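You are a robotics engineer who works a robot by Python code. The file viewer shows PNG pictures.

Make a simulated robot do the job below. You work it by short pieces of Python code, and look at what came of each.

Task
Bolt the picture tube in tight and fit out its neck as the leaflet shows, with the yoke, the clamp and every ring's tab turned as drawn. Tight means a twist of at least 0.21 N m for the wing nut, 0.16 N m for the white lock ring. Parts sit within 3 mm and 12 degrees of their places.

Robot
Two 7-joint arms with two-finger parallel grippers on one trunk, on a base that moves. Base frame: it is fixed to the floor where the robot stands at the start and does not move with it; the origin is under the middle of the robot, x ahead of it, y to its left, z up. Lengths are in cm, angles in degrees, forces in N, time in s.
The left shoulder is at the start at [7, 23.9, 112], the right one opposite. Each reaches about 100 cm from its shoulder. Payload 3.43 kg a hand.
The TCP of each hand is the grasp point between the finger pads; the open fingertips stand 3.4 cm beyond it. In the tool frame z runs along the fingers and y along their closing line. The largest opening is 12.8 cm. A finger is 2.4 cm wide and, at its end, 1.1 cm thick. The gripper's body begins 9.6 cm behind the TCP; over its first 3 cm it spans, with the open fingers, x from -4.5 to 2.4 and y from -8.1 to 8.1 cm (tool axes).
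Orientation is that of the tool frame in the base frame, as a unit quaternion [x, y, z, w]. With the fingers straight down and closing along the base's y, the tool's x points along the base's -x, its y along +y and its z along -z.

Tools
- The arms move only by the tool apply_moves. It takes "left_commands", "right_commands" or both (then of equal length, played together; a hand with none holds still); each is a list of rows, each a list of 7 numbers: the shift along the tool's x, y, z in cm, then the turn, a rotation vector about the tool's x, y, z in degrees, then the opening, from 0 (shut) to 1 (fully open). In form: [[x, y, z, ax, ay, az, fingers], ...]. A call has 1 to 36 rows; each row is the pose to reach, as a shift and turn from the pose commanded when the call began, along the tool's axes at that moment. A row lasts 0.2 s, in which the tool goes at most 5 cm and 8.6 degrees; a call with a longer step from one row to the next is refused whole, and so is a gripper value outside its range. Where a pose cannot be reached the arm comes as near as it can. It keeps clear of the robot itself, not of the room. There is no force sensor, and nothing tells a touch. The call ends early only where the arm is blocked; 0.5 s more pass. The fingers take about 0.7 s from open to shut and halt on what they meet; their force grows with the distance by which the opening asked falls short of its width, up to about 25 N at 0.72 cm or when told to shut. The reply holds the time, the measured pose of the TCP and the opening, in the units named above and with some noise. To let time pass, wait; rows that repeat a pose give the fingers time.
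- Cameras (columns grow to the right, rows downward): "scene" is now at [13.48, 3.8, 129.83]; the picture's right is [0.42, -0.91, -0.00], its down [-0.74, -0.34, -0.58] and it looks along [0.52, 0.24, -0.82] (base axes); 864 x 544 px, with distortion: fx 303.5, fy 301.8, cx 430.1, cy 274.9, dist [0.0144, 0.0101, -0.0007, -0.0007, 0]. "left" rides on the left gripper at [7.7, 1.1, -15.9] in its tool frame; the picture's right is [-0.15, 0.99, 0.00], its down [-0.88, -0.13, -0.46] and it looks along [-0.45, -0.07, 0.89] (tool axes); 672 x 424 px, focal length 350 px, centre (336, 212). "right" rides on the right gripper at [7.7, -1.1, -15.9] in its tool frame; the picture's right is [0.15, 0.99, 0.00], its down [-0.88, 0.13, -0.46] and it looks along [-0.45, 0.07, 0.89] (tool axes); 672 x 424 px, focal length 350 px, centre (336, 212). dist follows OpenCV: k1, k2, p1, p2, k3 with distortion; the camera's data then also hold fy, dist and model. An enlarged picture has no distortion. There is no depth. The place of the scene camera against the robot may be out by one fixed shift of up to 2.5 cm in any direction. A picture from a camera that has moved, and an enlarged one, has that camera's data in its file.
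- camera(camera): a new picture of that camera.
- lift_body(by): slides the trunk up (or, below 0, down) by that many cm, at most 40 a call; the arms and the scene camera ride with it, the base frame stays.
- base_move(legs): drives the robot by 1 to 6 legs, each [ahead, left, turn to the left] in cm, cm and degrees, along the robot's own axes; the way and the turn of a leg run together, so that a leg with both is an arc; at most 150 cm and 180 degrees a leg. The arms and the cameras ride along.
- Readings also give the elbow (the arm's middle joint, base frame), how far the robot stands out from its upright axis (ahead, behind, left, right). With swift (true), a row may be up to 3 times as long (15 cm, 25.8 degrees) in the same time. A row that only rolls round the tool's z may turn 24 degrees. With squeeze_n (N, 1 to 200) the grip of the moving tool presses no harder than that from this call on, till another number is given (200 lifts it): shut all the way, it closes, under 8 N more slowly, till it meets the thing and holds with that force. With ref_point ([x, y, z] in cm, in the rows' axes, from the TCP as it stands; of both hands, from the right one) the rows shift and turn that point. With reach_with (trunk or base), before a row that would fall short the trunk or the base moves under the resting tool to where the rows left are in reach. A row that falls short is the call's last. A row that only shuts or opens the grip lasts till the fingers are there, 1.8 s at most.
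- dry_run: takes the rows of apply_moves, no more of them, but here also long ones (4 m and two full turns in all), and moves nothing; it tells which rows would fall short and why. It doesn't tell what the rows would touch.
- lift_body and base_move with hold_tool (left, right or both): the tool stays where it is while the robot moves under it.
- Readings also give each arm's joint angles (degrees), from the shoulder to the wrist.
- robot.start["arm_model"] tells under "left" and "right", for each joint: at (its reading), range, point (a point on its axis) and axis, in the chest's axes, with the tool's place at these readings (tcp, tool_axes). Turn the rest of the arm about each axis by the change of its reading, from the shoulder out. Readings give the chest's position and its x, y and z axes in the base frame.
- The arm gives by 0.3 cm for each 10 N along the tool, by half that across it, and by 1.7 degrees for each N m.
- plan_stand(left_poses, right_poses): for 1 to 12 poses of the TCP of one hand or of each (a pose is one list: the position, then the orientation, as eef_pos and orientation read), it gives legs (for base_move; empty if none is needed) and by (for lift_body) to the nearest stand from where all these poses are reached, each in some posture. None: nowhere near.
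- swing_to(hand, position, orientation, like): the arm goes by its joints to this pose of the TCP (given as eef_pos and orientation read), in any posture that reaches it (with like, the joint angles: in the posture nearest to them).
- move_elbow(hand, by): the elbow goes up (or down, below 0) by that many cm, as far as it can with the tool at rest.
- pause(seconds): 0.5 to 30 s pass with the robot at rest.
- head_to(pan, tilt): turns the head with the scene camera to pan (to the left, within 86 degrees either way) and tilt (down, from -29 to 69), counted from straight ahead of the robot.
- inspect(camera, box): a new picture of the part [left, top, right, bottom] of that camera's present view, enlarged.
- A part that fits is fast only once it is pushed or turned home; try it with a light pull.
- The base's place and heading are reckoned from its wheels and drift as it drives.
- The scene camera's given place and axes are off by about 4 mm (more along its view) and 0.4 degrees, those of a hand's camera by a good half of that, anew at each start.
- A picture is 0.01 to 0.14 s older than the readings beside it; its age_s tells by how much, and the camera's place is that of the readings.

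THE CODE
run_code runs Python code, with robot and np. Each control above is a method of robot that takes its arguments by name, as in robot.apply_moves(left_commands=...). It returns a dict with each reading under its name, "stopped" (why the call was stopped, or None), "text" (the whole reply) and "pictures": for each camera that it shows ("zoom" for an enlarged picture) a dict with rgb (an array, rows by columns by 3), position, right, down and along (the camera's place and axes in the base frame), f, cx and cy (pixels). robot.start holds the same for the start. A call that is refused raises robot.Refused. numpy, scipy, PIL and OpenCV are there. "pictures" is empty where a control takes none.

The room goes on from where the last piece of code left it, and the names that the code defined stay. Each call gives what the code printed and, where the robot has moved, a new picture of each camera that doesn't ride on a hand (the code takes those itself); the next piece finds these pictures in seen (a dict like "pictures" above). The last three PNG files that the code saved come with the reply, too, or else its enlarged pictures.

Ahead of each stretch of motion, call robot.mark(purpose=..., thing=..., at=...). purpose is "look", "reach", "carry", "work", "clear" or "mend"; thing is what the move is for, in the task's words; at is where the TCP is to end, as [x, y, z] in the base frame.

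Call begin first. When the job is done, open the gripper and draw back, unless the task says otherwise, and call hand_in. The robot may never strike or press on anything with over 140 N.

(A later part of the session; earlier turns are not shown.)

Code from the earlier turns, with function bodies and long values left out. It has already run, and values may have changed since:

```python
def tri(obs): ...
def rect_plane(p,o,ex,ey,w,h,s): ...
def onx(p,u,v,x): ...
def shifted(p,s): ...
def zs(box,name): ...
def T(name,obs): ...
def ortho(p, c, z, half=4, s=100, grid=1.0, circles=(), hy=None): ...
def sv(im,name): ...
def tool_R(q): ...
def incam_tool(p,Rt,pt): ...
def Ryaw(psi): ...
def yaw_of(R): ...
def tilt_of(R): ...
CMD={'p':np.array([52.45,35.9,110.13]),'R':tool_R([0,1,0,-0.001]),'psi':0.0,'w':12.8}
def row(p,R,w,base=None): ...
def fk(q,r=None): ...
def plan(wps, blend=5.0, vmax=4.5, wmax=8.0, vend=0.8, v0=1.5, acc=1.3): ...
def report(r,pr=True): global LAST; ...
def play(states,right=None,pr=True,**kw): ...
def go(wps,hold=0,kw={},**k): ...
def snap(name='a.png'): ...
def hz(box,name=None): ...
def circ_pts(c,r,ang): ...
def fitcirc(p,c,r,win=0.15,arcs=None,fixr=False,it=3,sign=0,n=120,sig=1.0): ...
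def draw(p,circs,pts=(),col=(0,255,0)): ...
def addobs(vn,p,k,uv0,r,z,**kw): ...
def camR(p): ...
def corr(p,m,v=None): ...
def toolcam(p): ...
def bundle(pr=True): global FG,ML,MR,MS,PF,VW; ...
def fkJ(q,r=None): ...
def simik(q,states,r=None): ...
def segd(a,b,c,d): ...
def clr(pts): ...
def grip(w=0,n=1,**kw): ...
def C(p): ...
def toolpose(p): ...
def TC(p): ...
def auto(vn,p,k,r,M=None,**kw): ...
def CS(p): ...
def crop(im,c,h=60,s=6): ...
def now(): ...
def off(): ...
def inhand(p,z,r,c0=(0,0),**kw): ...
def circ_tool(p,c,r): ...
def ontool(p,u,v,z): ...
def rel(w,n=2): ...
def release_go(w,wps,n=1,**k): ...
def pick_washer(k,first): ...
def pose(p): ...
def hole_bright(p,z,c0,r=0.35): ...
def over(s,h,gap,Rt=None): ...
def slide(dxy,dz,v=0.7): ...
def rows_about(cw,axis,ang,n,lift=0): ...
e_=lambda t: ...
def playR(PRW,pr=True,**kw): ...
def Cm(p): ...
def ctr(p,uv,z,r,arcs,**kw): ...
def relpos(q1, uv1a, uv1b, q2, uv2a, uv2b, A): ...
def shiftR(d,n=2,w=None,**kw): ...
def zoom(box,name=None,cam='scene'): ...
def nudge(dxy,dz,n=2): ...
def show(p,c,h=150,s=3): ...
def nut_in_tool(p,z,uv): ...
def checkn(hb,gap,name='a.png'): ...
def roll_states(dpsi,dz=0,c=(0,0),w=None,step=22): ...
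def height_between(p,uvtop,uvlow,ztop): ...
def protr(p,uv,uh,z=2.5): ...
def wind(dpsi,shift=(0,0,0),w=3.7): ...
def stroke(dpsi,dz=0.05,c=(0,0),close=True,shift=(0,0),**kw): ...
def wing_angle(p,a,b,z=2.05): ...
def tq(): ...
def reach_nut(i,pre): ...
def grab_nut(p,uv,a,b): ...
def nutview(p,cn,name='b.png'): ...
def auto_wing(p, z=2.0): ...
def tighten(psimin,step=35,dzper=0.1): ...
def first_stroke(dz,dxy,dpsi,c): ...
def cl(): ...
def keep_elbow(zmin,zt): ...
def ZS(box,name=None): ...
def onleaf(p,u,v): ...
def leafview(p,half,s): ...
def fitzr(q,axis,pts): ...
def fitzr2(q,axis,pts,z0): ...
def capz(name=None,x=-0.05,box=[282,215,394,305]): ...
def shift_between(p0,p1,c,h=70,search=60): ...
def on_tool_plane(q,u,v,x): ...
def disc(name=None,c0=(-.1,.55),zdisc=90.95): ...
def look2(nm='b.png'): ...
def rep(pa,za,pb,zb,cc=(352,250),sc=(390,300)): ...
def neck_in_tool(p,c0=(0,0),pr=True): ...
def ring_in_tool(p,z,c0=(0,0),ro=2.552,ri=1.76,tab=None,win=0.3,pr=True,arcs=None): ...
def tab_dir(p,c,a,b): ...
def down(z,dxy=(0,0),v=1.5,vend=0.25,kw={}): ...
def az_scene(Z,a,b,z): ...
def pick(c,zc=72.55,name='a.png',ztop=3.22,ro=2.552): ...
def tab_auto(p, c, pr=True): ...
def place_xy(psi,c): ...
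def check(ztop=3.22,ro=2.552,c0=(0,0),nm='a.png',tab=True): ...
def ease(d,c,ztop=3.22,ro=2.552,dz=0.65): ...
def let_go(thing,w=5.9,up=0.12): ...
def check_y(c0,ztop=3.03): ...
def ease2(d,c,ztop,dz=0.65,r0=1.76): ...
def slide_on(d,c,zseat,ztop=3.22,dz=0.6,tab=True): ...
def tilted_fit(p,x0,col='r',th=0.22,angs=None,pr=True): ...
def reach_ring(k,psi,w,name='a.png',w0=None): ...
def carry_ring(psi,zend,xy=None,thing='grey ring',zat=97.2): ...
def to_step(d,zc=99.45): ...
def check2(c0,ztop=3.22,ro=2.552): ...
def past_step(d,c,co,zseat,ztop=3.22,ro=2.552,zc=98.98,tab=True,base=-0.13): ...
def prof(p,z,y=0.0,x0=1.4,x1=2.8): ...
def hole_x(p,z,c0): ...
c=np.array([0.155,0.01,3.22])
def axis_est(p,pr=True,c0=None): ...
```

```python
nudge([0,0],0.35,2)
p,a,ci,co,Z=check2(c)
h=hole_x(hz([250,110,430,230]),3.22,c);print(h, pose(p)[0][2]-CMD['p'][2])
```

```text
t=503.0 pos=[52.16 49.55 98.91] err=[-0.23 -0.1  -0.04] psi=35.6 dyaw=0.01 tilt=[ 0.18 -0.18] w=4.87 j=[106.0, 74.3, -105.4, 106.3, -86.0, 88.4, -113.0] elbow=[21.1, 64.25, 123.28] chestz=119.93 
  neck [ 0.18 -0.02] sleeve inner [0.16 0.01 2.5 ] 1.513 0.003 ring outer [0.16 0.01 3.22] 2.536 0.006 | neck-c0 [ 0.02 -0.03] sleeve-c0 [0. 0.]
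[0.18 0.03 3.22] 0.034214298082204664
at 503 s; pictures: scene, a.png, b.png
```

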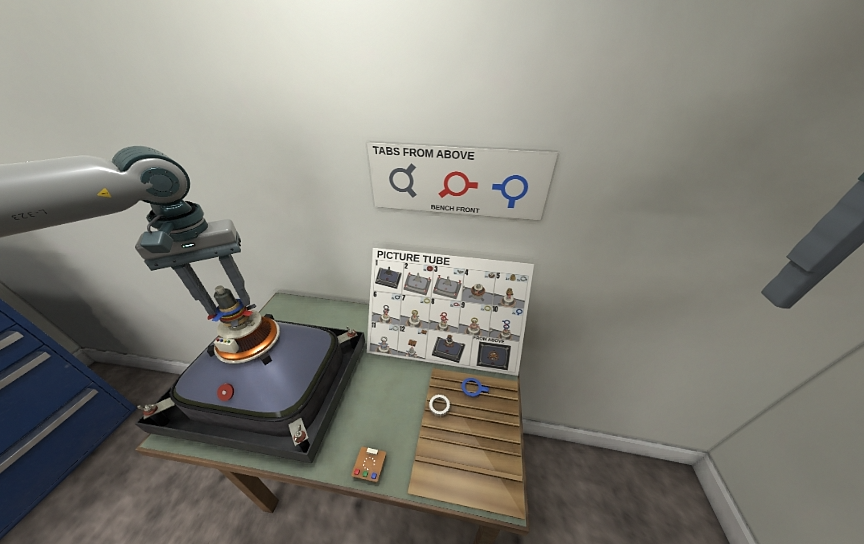

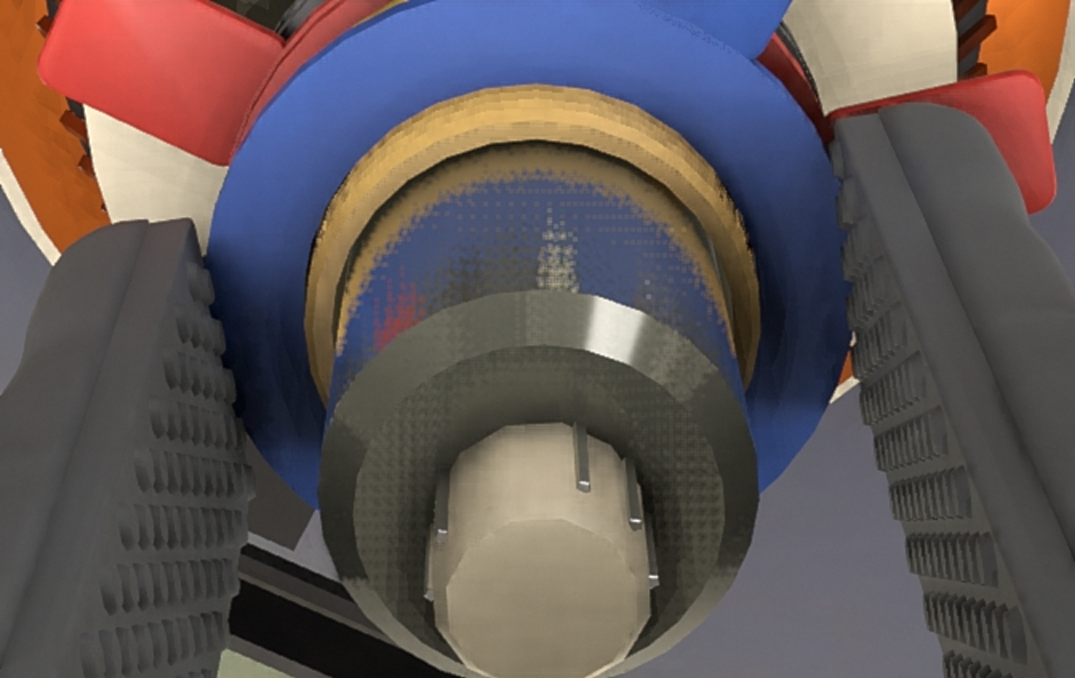

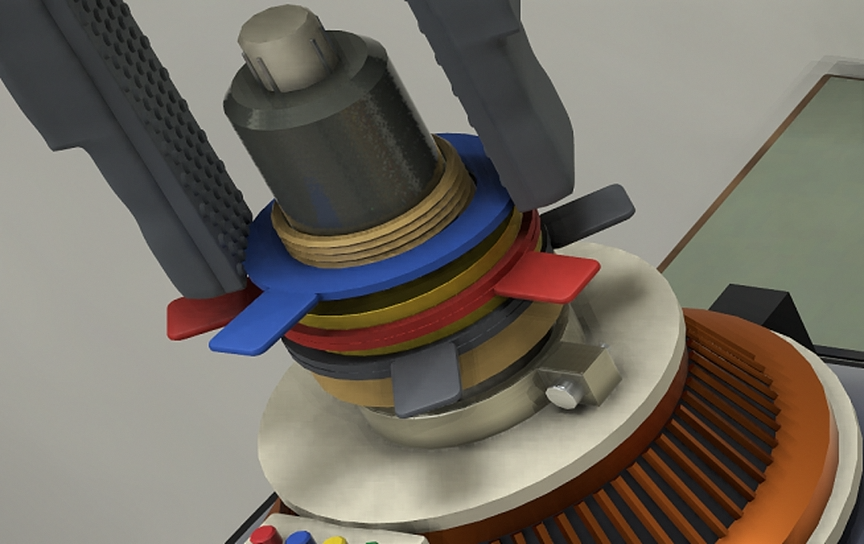

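```python
p0=CMD['p'].copy();dd=CMD['R']@[0.13,0.0,0]
play([np.r_[p0+dd*0.5,CMD['psi'],0],np.r_[p0+dd,CMD['psi'],0]])
p,a,ci,co,Z=check2(c)
```

```text
t=503.6 pos=[52.18 49.5  98.88] err=[-0.1  -0.07 -0.07] psi=35.6 dyaw=0.01 tilt=[0.22 0.07] w=4.82 j=[105.9, 74.2, -105.5, 106.5, -86.2, 88.3, -112.7] elbow=[21.23, 64.52, 123.12] chestz=119.91 
  neck [0.15 0.04] sleeve inner [0.1  0.06 2.36] 1.519 0.003 ring outer [0.15 0.02 3.22] 2.528 0.009 | neck-c0 [-0.    0.03] sleeve-c0 [-0.05  0.05]
at 504 s; pictures: scene, a.png, b.png
```

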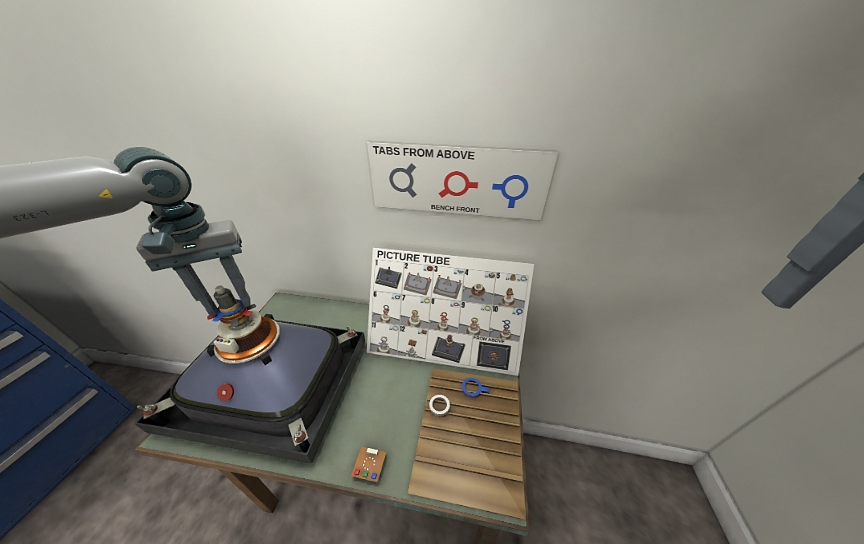

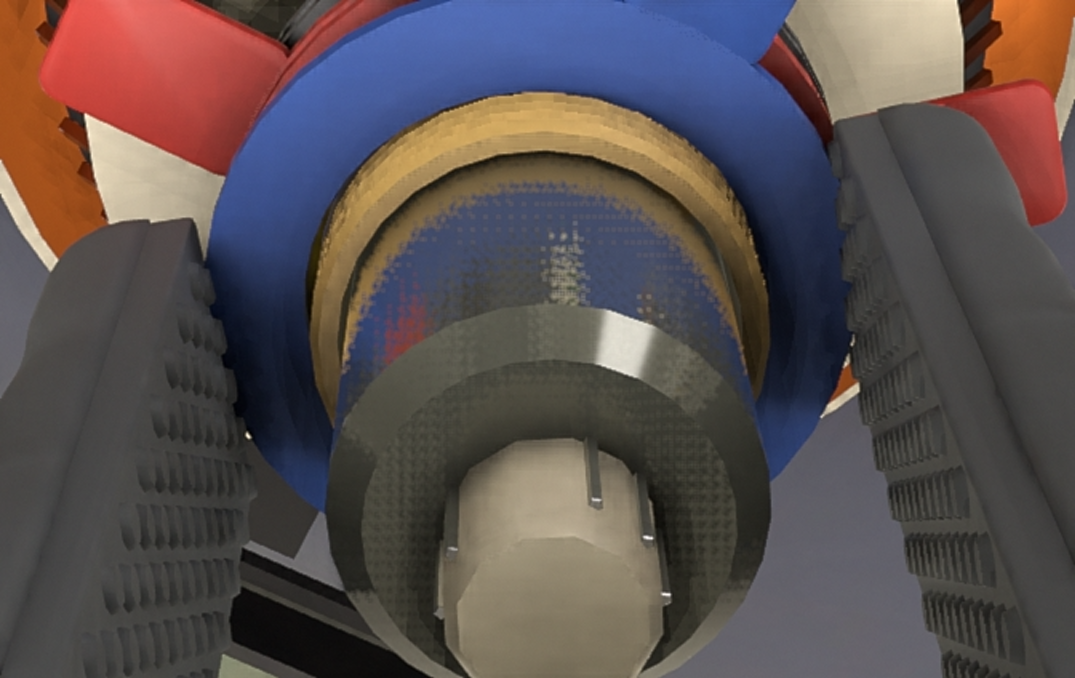

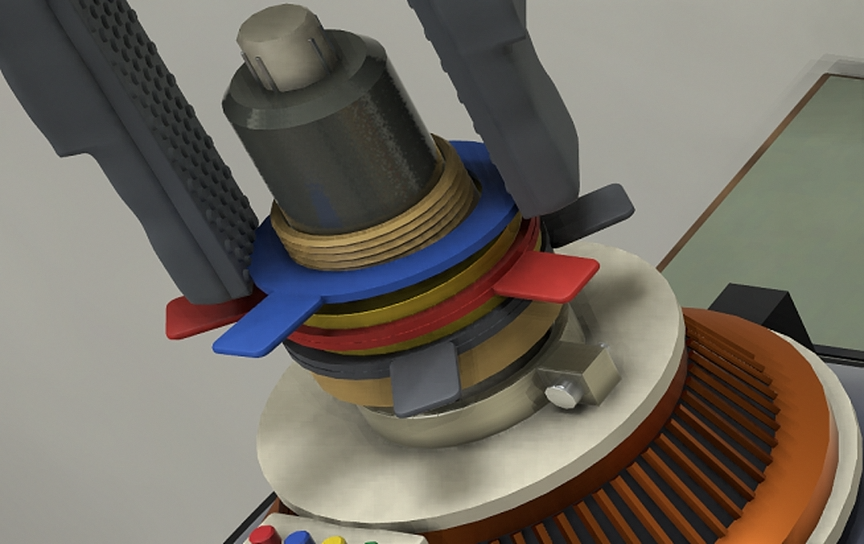

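```python
x,im=tilted_fit(hz([270,120,410,240]),[0.15,0,3.2,6,0],col='b')
p0=CMD['p'].copy();dd=CMD['R']@[0.07,0.05,0]
play([np.r_[p0+dd,CMD['psi'],0],np.r_[p0+dd+[0,0,-0.15],CMD['psi'],0]])
p,a,ci,co,Z=check2(c)
x,im=tilted_fit(hz([270,120,410,240]),[0.15,0,3.2,6,0],col='b')
```

```text
fit [0.1  0.02 3.29 6.53 1.3 ] 0.006091034610438584 52
t=504.5 pos=[52.09 49.43 98.75] err=[-0.11 -0.14 -0.05] psi=35.6 dyaw=0.01 tilt=[ 0.36 -0.  ] w=4.82 j=[105.9, 74.4, -105.4, 106.8, -86.3, 88.3, -112.7] elbow=[21.41, 64.59, 123.19] chestz=119.92 
  neck [ 0.05 -0.01] sleeve inner [0.03 0.02 2.29] 1.512 0.002 ring outer [0.15 0.02 3.22] 2.53 0.008 | neck-c0 [-0.1  -0.02] sleeve-c0 [-0.13  0.01]
  fit [ 0.07 -0.    3.32  6.44  0.08] 0.005823399186770883 52
at 505 s; pictures: scene, a.png, b.png
```

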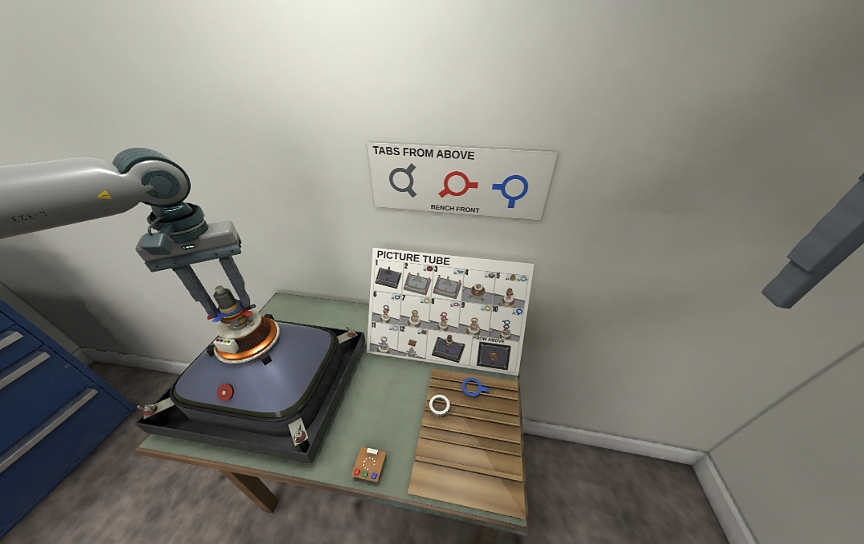

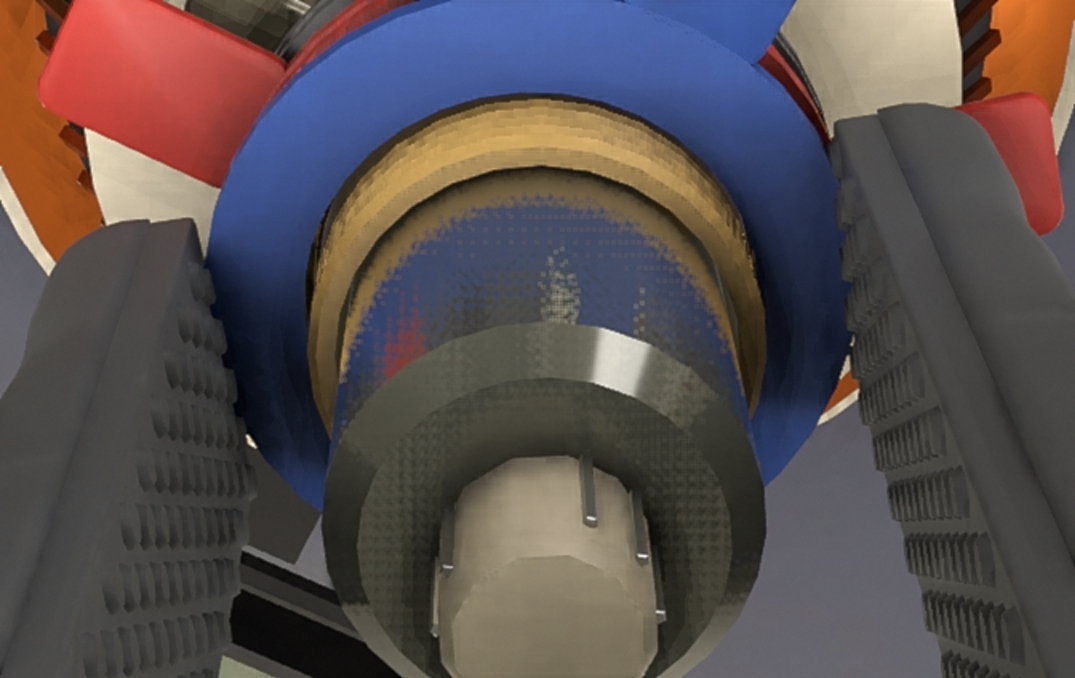

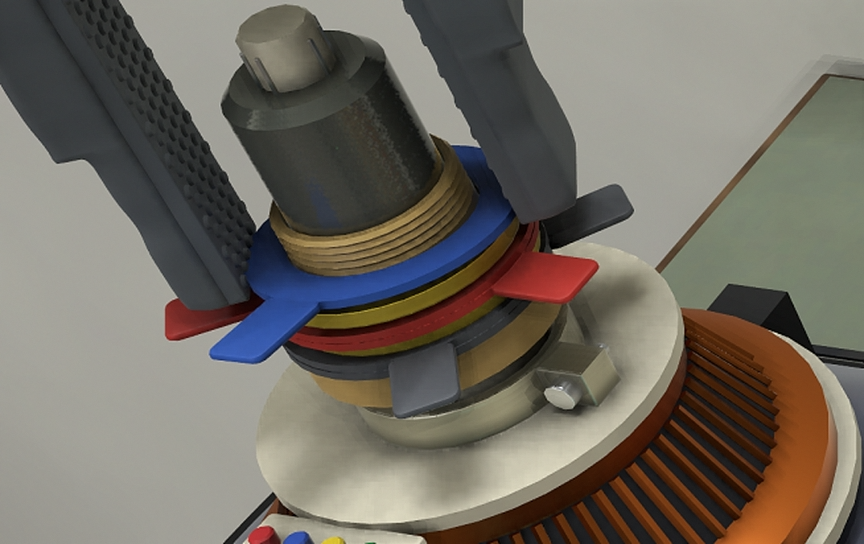

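```python
nudge([-0.02,0],0.18,2)
x,im=tilted_fit(hz([270,120,410,240]),[0.15,0,3.2,4,0],col='b')
Z=ZS([205,285,265,340],'c.png')
robot.mark(purpose='clear',thing='blue ring',at=[52,49.4,108.3])
grip(5.9,1)
p=hz([255,105,425,255]);z=pose(p)[0][2]-95.45
c2,r,e=inhand(p,z,2.552,c0=(0.1,0),win=0.1,arcs=[(-70,20),(50,70),(110,130),(230,250)]);print(c2,r,e)
t,im=tab_auto(p,c2);sv(im,'a.png')
Z=ZS([205,285,265,340],'b.png')
```

```text
t=505.3 pos=[52.06 49.43 98.68] err=[-0.15 -0.15  0.06] psi=35.6 dyaw=0.01 tilt=[ 0.36 -0.  ] w=4.82 j=[105.7, 74.4, -105.4, 106.8, -86.4, 88.1, -112.7] elbow=[21.41, 64.59, 123.19] chestz=119.92 
  fit [0.1  0.   3.25 6.21 0.13] 0.012168512834171641 53
t=506.1 pos=[52.18 49.39 98.4 ] err=[-0.03 -0.19 -0.22] psi=35.6 dyaw=0.01 tilt=[0.11 0.04] w=5.91 j=[105.5, 74.4, -105.5, 106.7, -86.4, 88.1, -112.7] elbow=[21.21, 64.25, 122.87] chestz=119.92 
[ 0.16 -0.03  3.04] 2.5385939255074326 0.008118433850765605
  tab tool angle 36.0 score 0.181 azimuth 179.6
at 506 s; pictures: scene, c.png, a.png, b.png
```

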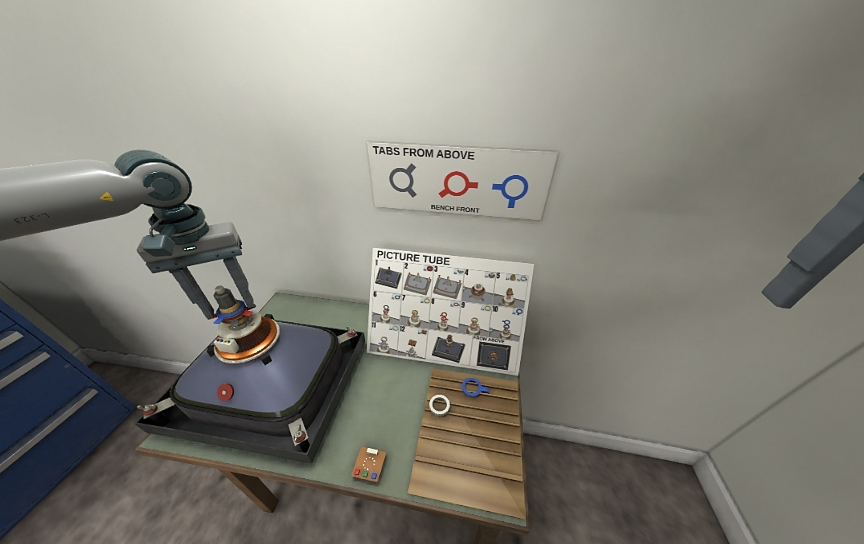

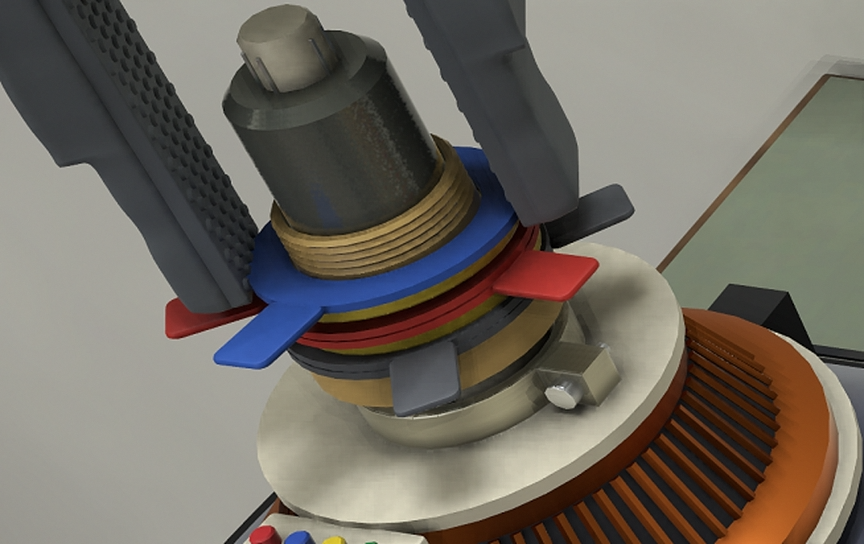

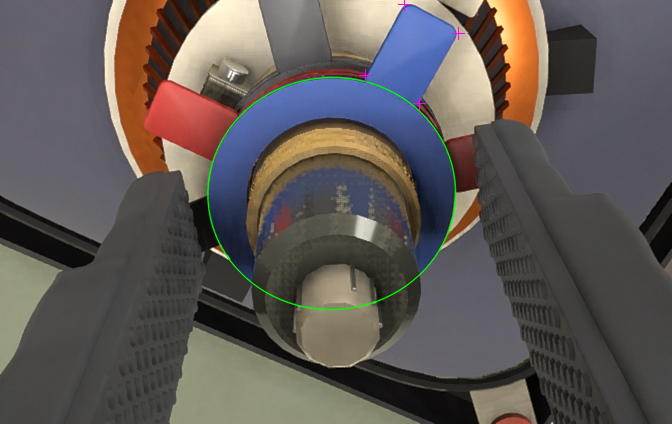

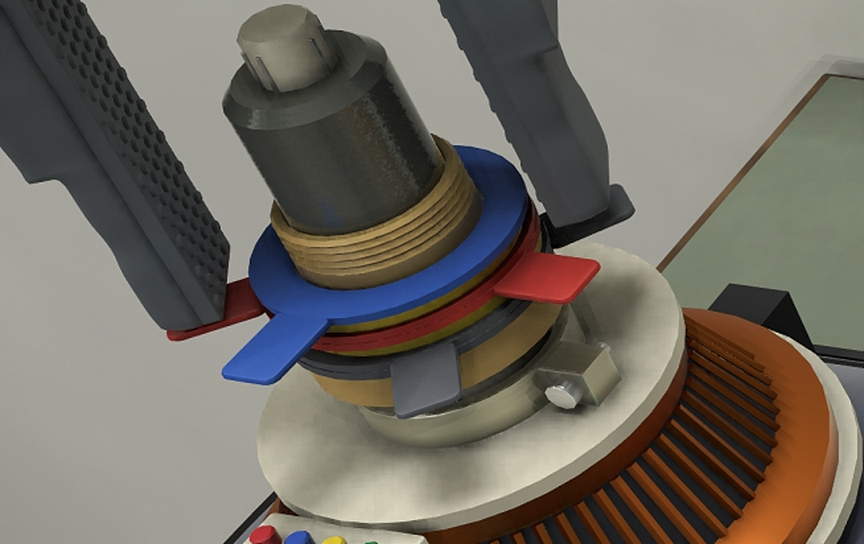

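```python
X1=reach_ring('blueB',45,5.8)
z=pose(X1)[0][2]-69.24
c,r,cs=ring_in_tool(X1,z);print(z)
t,im=tab_auto(X1,c);sv(im,'a.png')
```

```text
t=511.4 pos=[59.12 -1.15 73.91] err=[-0.23 -0.07  0.01] psi=45.0 dyaw=-0.08 tilt=[0.11 0.04] w=5.81 j=[79.6, 9.9, -110.3, 83.5, -98.8, 67.0, -58.0] elbow=[48.82, 28.46, 111.48] chestz=120.18 
  ring outer [0.08 0.04 4.66] 2.568 0.007 inner [0.06 0.03 4.66] 1.768 by size [0.12 0.04 4.53]
4.655949543158258
  tab tool angle -45.1 score 0.181 azimuth -89.9
at 511 s; pictures: scene, a.png
```

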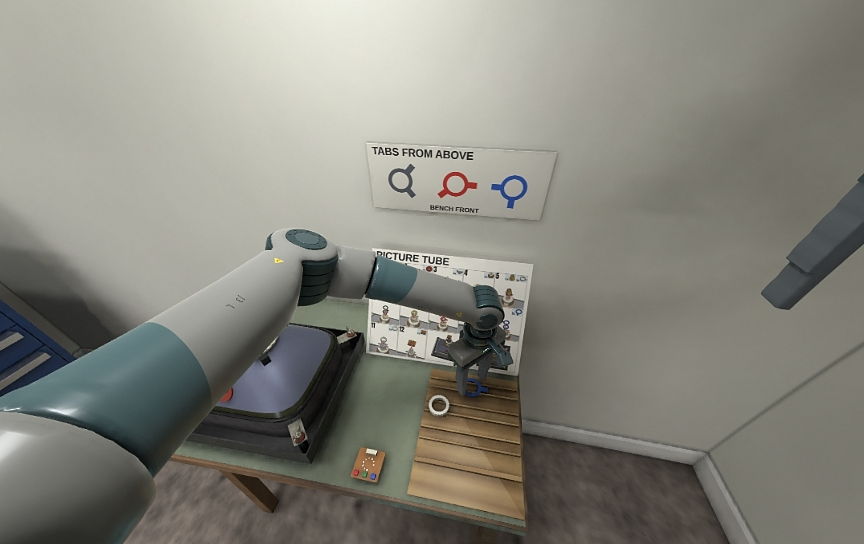

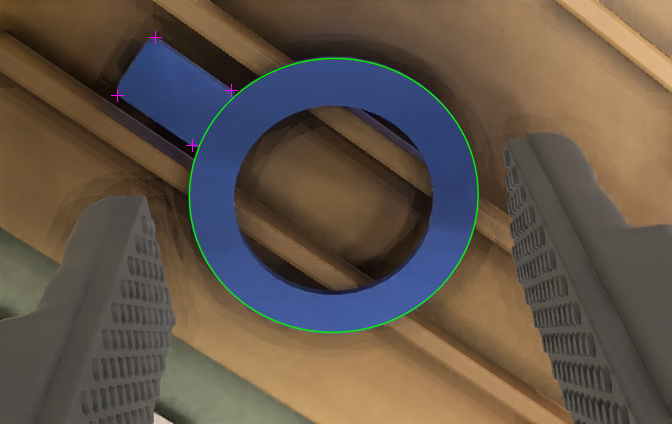

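```python
X2,c=pick(c,zc=72.48)
t,im=tab_auto(X2,c);sv(im,'a.png')
Zw=ZS([422,390,458,420],'b.png')
```

```text
t=512.2 pos=[59.06 -1.34 72.49] err=[-0.2  -0.23  0.01] psi=45.0 dyaw=-0.08 tilt=[0.11 0.04] w=5.81 j=[78.4, 9.4, -110.8, 82.2, -99.5, 66.3, -58.3] elbow=[48.45, 28.11, 110.23] chestz=120.18 
t=513.3 pos=[59.03 -1.35 72.48] err=[-0.23 -0.24  0.  ] psi=45.0 dyaw=0.18 tilt=[0. 0.] w=4.78 j=[78.3, 9.5, -110.7, 82.3, -99.5, 66.3, -57.9] elbow=[48.66, 28.15, 110.29] chestz=120.18 
  ring outer [0.02 0.01 3.22] 2.556 0.01 inner [0.02 0.01 3.22] 1.757 by size [0.03 0.01 3.19]
  tab tool angle -36.1 score 0.173 azimuth -98.9
at 513 s; pictures: scene, a.png, b.png
```

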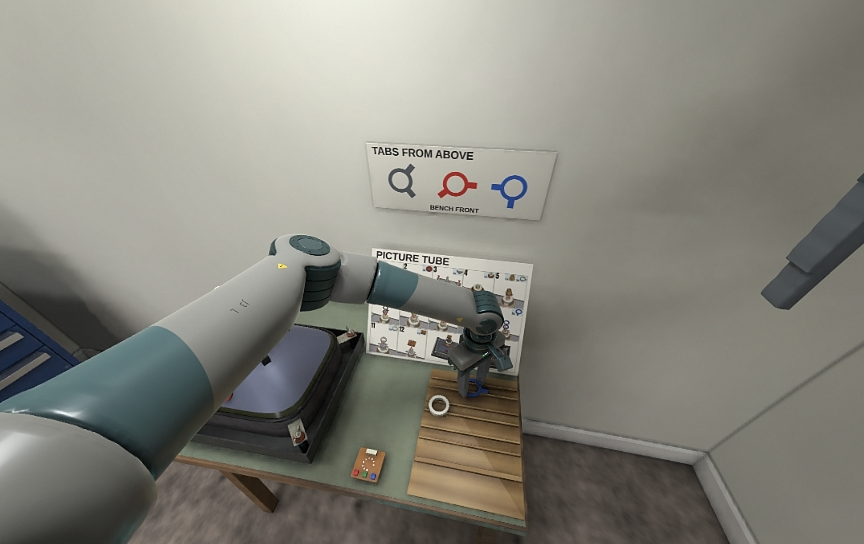

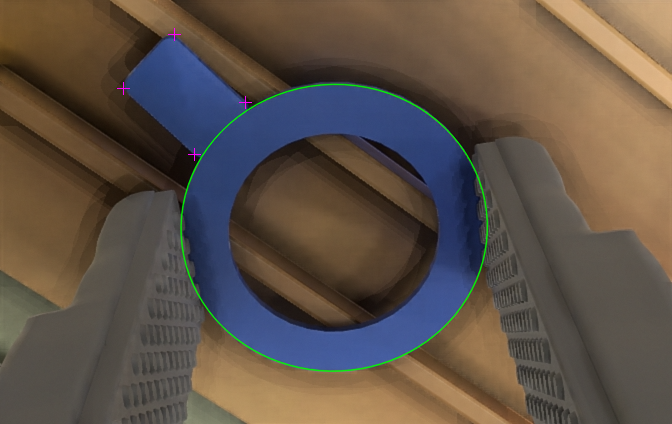

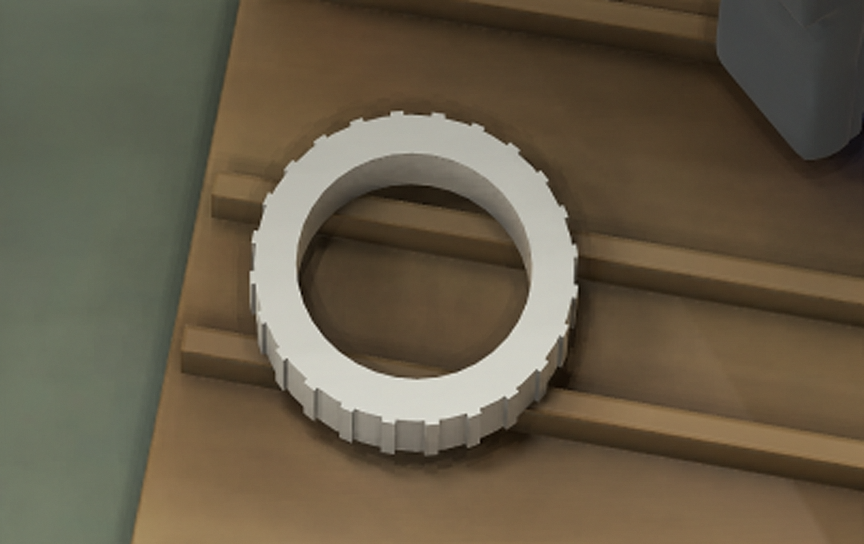

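```python
AXR=np.array([52.19,49.52]);psi=270+t;c=np.array([0.015,0.01,3.22])
carry_ring(psi,100.35,place_xy(psi,c),thing='blue ring',zat=98.9)
p,cc,a,Z=check(c0=c[:2])
p,a,ci,co,Z=check2(c)
```

```text
t=521.0 pos=[ 52.    49.38 100.39] err=[-0.17 -0.13  0.04] psi=233.9 dyaw=0.28 tilt=[ 0.36 -0.2 ] w=4.78 j=[110.1, 74.1, -107.9, 106.6, -84.5, 89.4, 85.7] elbow=[21.25, 64.15, 123.71] chestz=119.73 
  ring outer [0.05 0.01 3.22] 2.561 0.009 inner [0.03 0.01 3.22] 1.753 by size [0.08 0.01 3.15]
  tab tool angle -36.1 score 0.188 azimuth 90.0
  sleeve inner [-0.16 -0.09  3.91] 1.527 0.004
  neck [-0.08 -0.09] ring [0.05 0.01] diff [-0.13 -0.09]
  neck [-0.08 -0.09] sleeve inner [-0.16 -0.09  3.91] 1.524 0.003 ring outer [0.03 0.02 3.22] 2.562 0.018 | neck-c0 [-0.09 -0.1 ] sleeve-c0 [-0.17 -0.1 ]
at 521 s; pictures: scene, a.png, b.png
```

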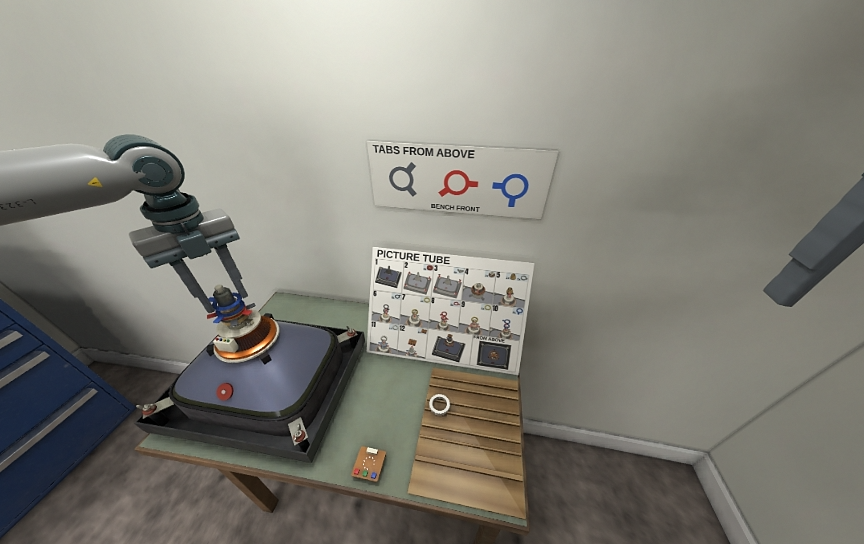

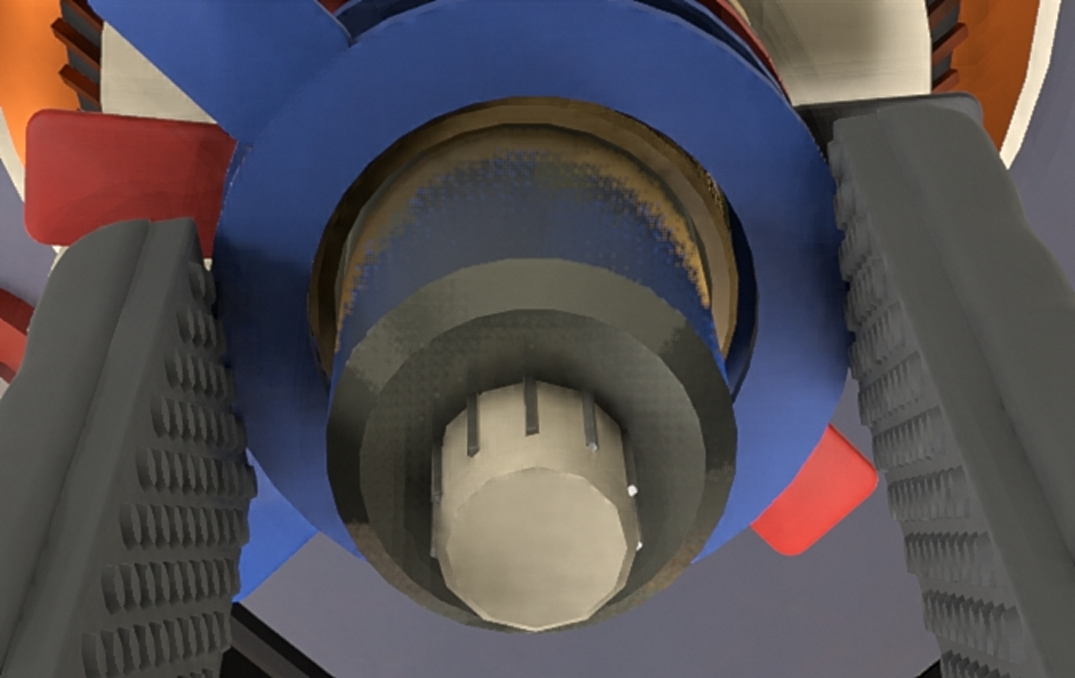

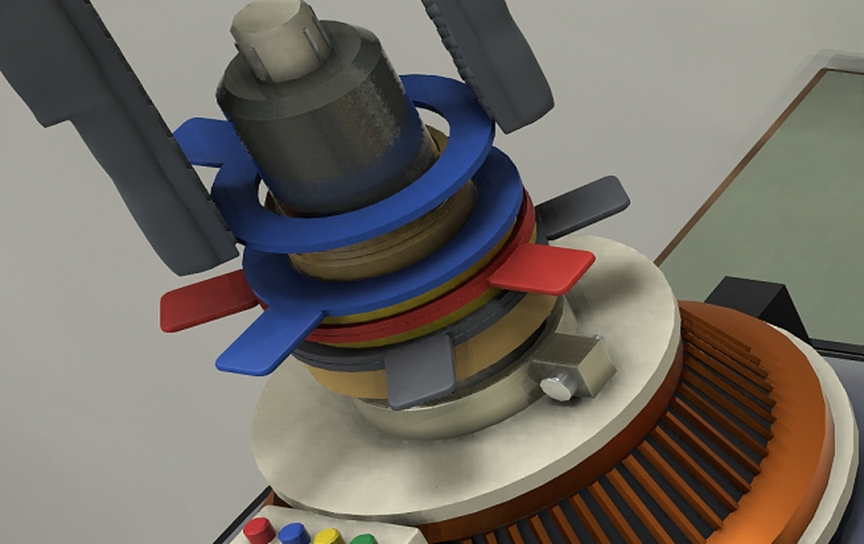

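```python
c=np.array([0.03,0.01,3.22])
to_step([-0.10,-0.09],99.35)
p,a,ci,co,Z=check2(c)
print(pose(p)[0][2])
```

```text
t=522.1 pos=[51.76 49.17 99.2 ] err=[-0.28 -0.32 -0.15] psi=233.9 dyaw=0.28 tilt=[ 0.36 -0.2 ] w=4.78 j=[109.0, 74.3, -108.1, 107.1, -85.2, 88.2, 86.0] elbow=[21.39, 64.5, 123.36] chestz=119.73 
  neck [ 0.13 -0.01] sleeve inner [ 0.09 -0.01  2.78] 1.51 0.003 ring outer [0.05 0.01 3.22] 2.554 0.012 | neck-c0 [ 0.1  -0.02] sleeve-c0 [ 0.06 -0.02]
99.26474820061935
at 522 s; pictures: scene, a.png, b.png
```

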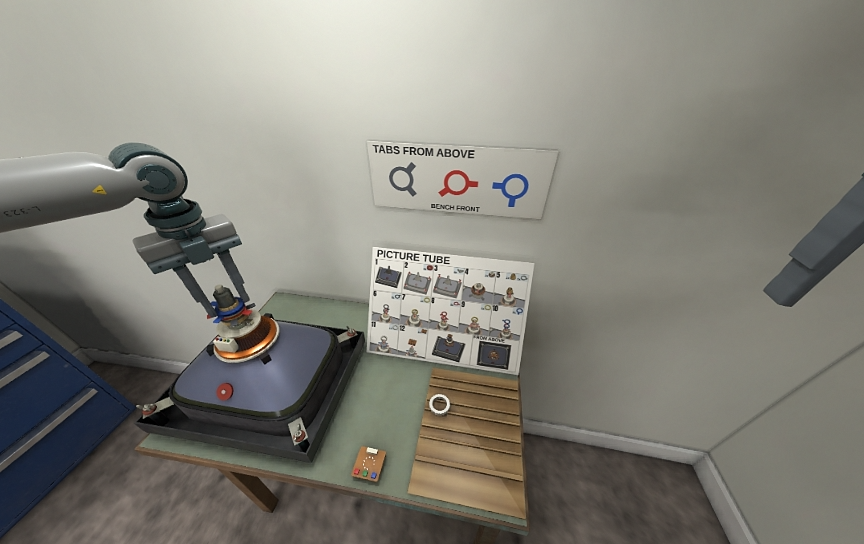

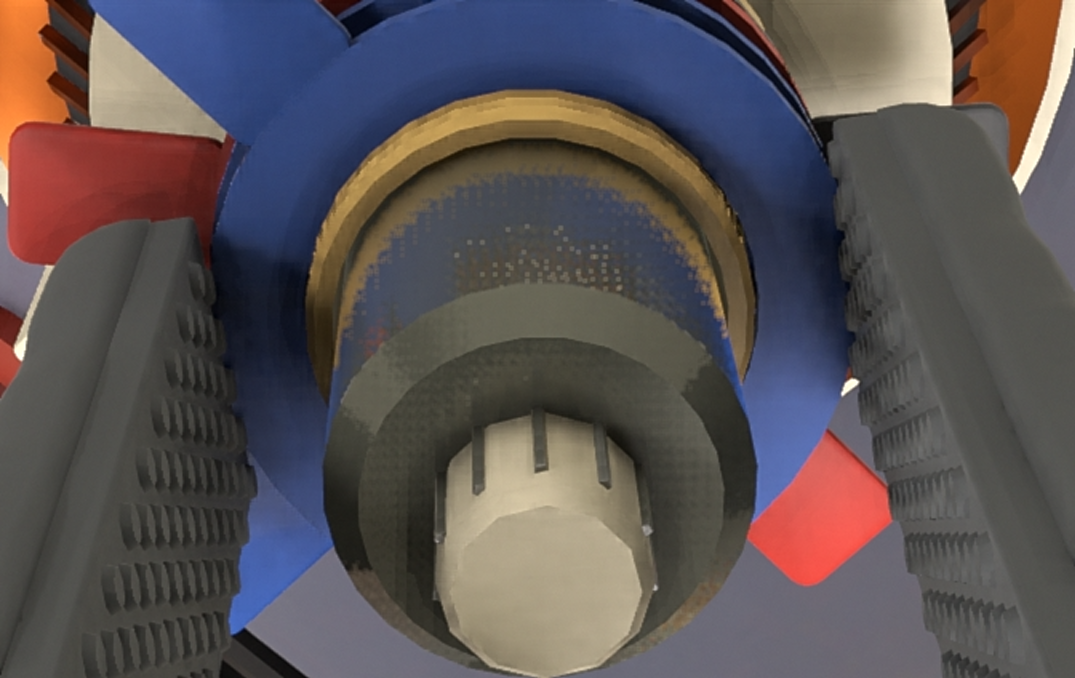

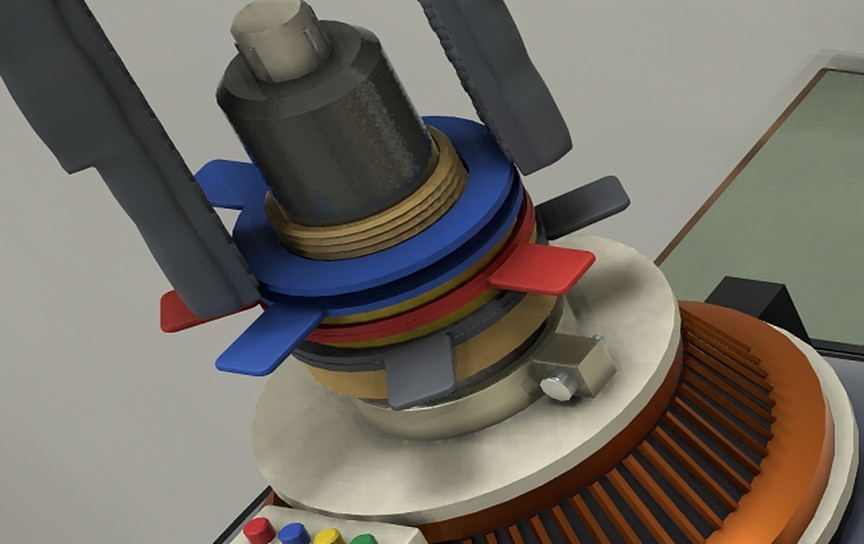

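```python
nudge([0.07,-0.015],0.1,2)
p,a,ci,co,Z=check2(c)
print(pose(p)[0][2])
```

```text
t=522.8 pos=[51.82 49.42 99.17] err=[-0.25 -0.13 -0.08] psi=233.9 dyaw=0.28 tilt=[ 0.36 -0.2 ] w=4.78 j=[108.9, 74.4, -108.1, 107.0, -85.3, 88.1, 85.8] elbow=[20.9, 64.45, 123.27] chestz=119.73 
  neck [0.02 0.06] sleeve inner [-0.02  0.06  2.73] 1.505 0.003 ring outer [0.02 0.02 3.22] 2.562 0.013 | neck-c0 [-0.01  0.05] sleeve-c0 [-0.05  0.05]
99.21460706039724
at 523 s; pictures: scene, a.png, b.png
```

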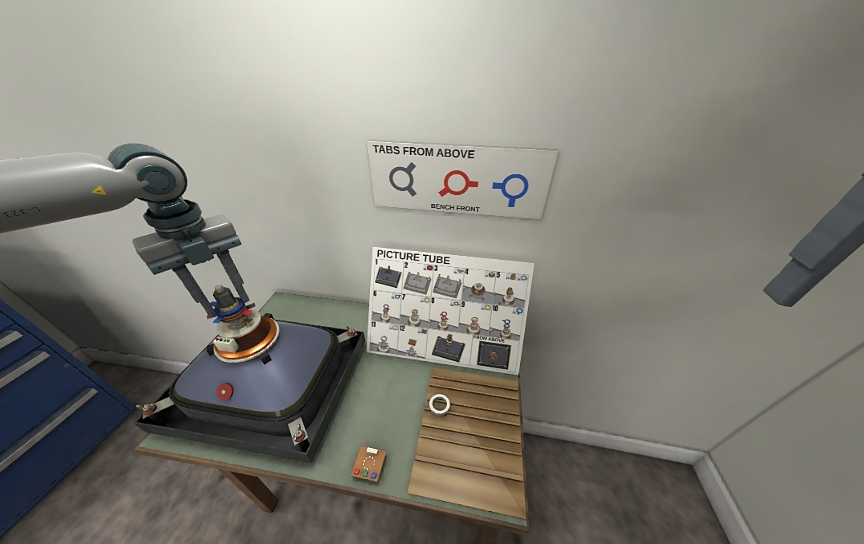

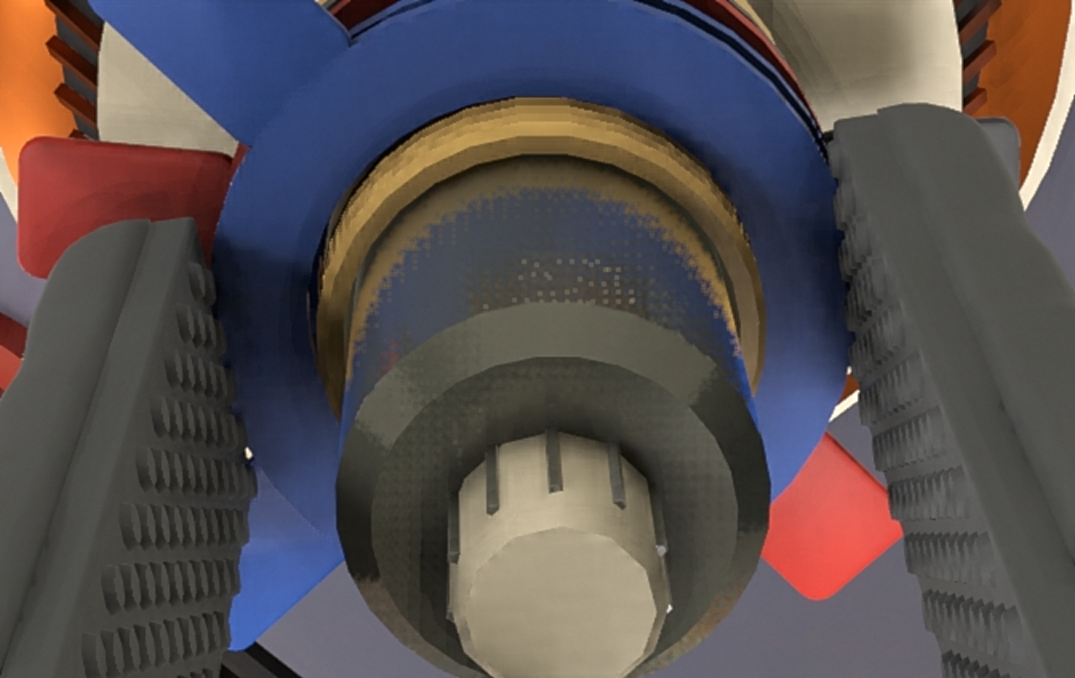

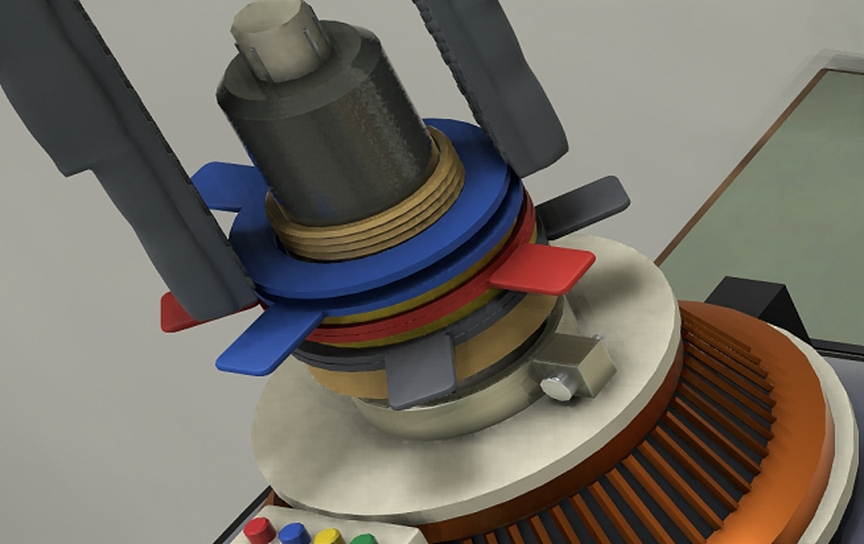

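```python
nudge([-0.005,0.04],0.3,2)
p,a,ci,co,Z=check2(c)
print(pose(p)[0][2],pose(p)[0][2]-CMD['p'][2])
```

```text
t=523.5 pos=[51.98 49.41 99.16] err=[-0.12 -0.11  0.21] psi=233.9 dyaw=0.13 tilt=[ 0.51 -0.25] w=4.79 j=[108.7, 74.4, -108.1, 107.1, -85.5, 87.9, 85.9] elbow=[20.9, 64.45, 123.27] chestz=119.61 
  neck [0.05 0.04] sleeve inner [-0.    0.05  2.68] 1.498 0.003 ring outer [0.04 0.01 3.22] 2.547 0.006 | neck-c0 [0.02 0.03] sleeve-c0 [-0.03  0.04]
99.15598082049362 0.20598082049362176
at 524 s; pictures: scene, a.png, b.png
```

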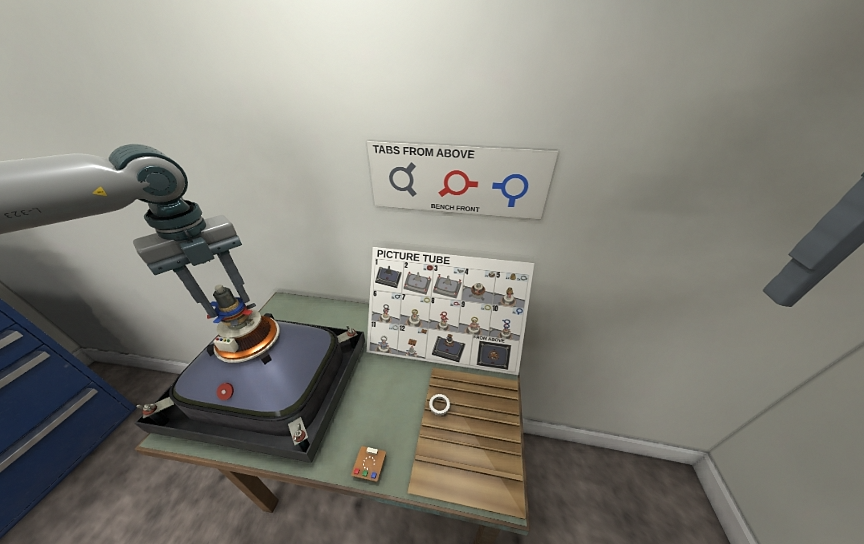

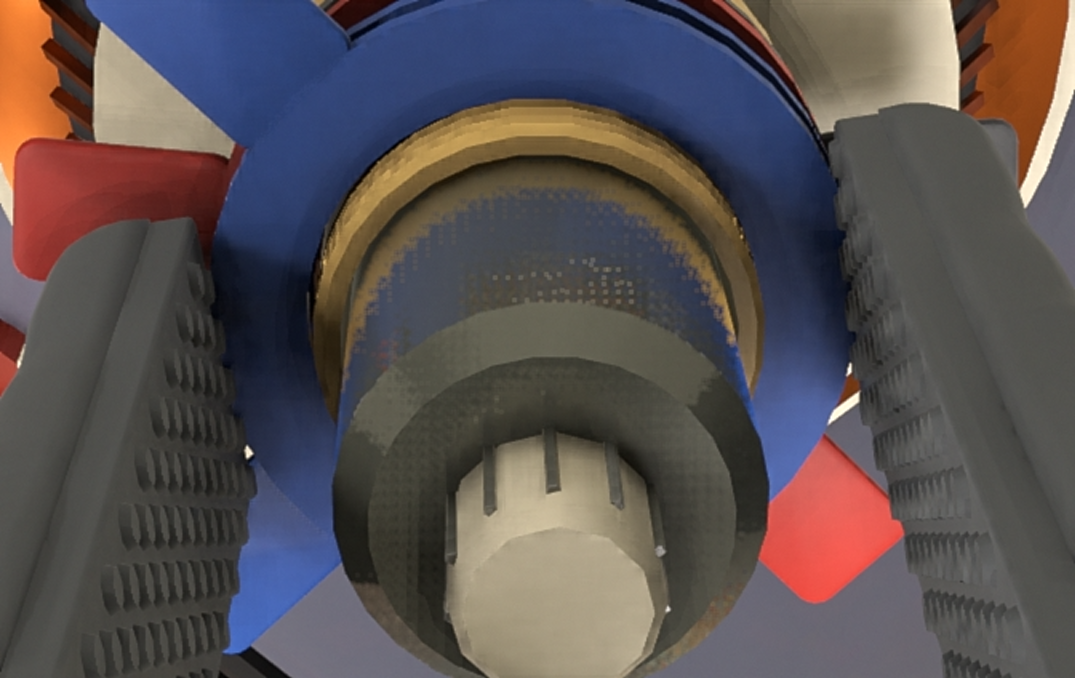

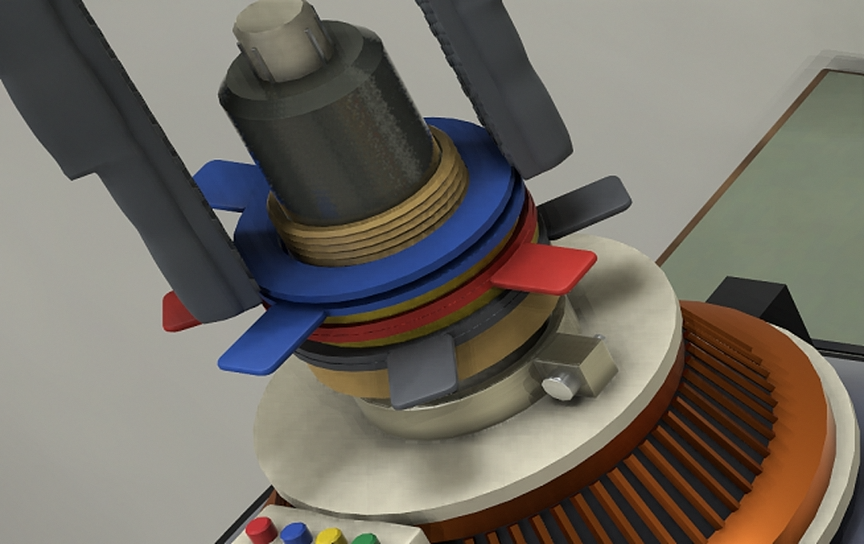

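```python
p0=CMD['p'].copy();dd=CMD['R']@[0.02,0.09,0]
play([np.r_[p0+dd*0.5+[0,0,0.05],CMD['psi'],0],np.r_[p0+dd+[0,0,0.05],CMD['psi'],0]])
p,a,ci,co,Z=check2(c)
print(pose(p)[0][2],pose(p)[0][2]-CMD['p'][2])
```

```text
t=524.0 pos=[51.89 49.41 98.9 ] err=[-0.29 -0.08 -0.1 ] psi=233.9 dyaw=0.13 tilt=[ 0.36 -0.2 ] w=4.78 j=[108.6, 74.4, -108.2, 106.9, -85.4, 87.9, 85.8] elbow=[21.07, 64.32, 123.3] chestz=119.72 
  neck [0.01 0.02] sleeve inner [-0.04  0.03  2.48] 1.509 0.002 ring outer [0.06 0.04 3.22] 2.565 0.011 | neck-c0 [-0.02  0.01] sleeve-c0 [-0.07  0.02]
98.96481412731455 -0.03518587268544593
at 524 s; pictures: scene, a.png, b.png
```

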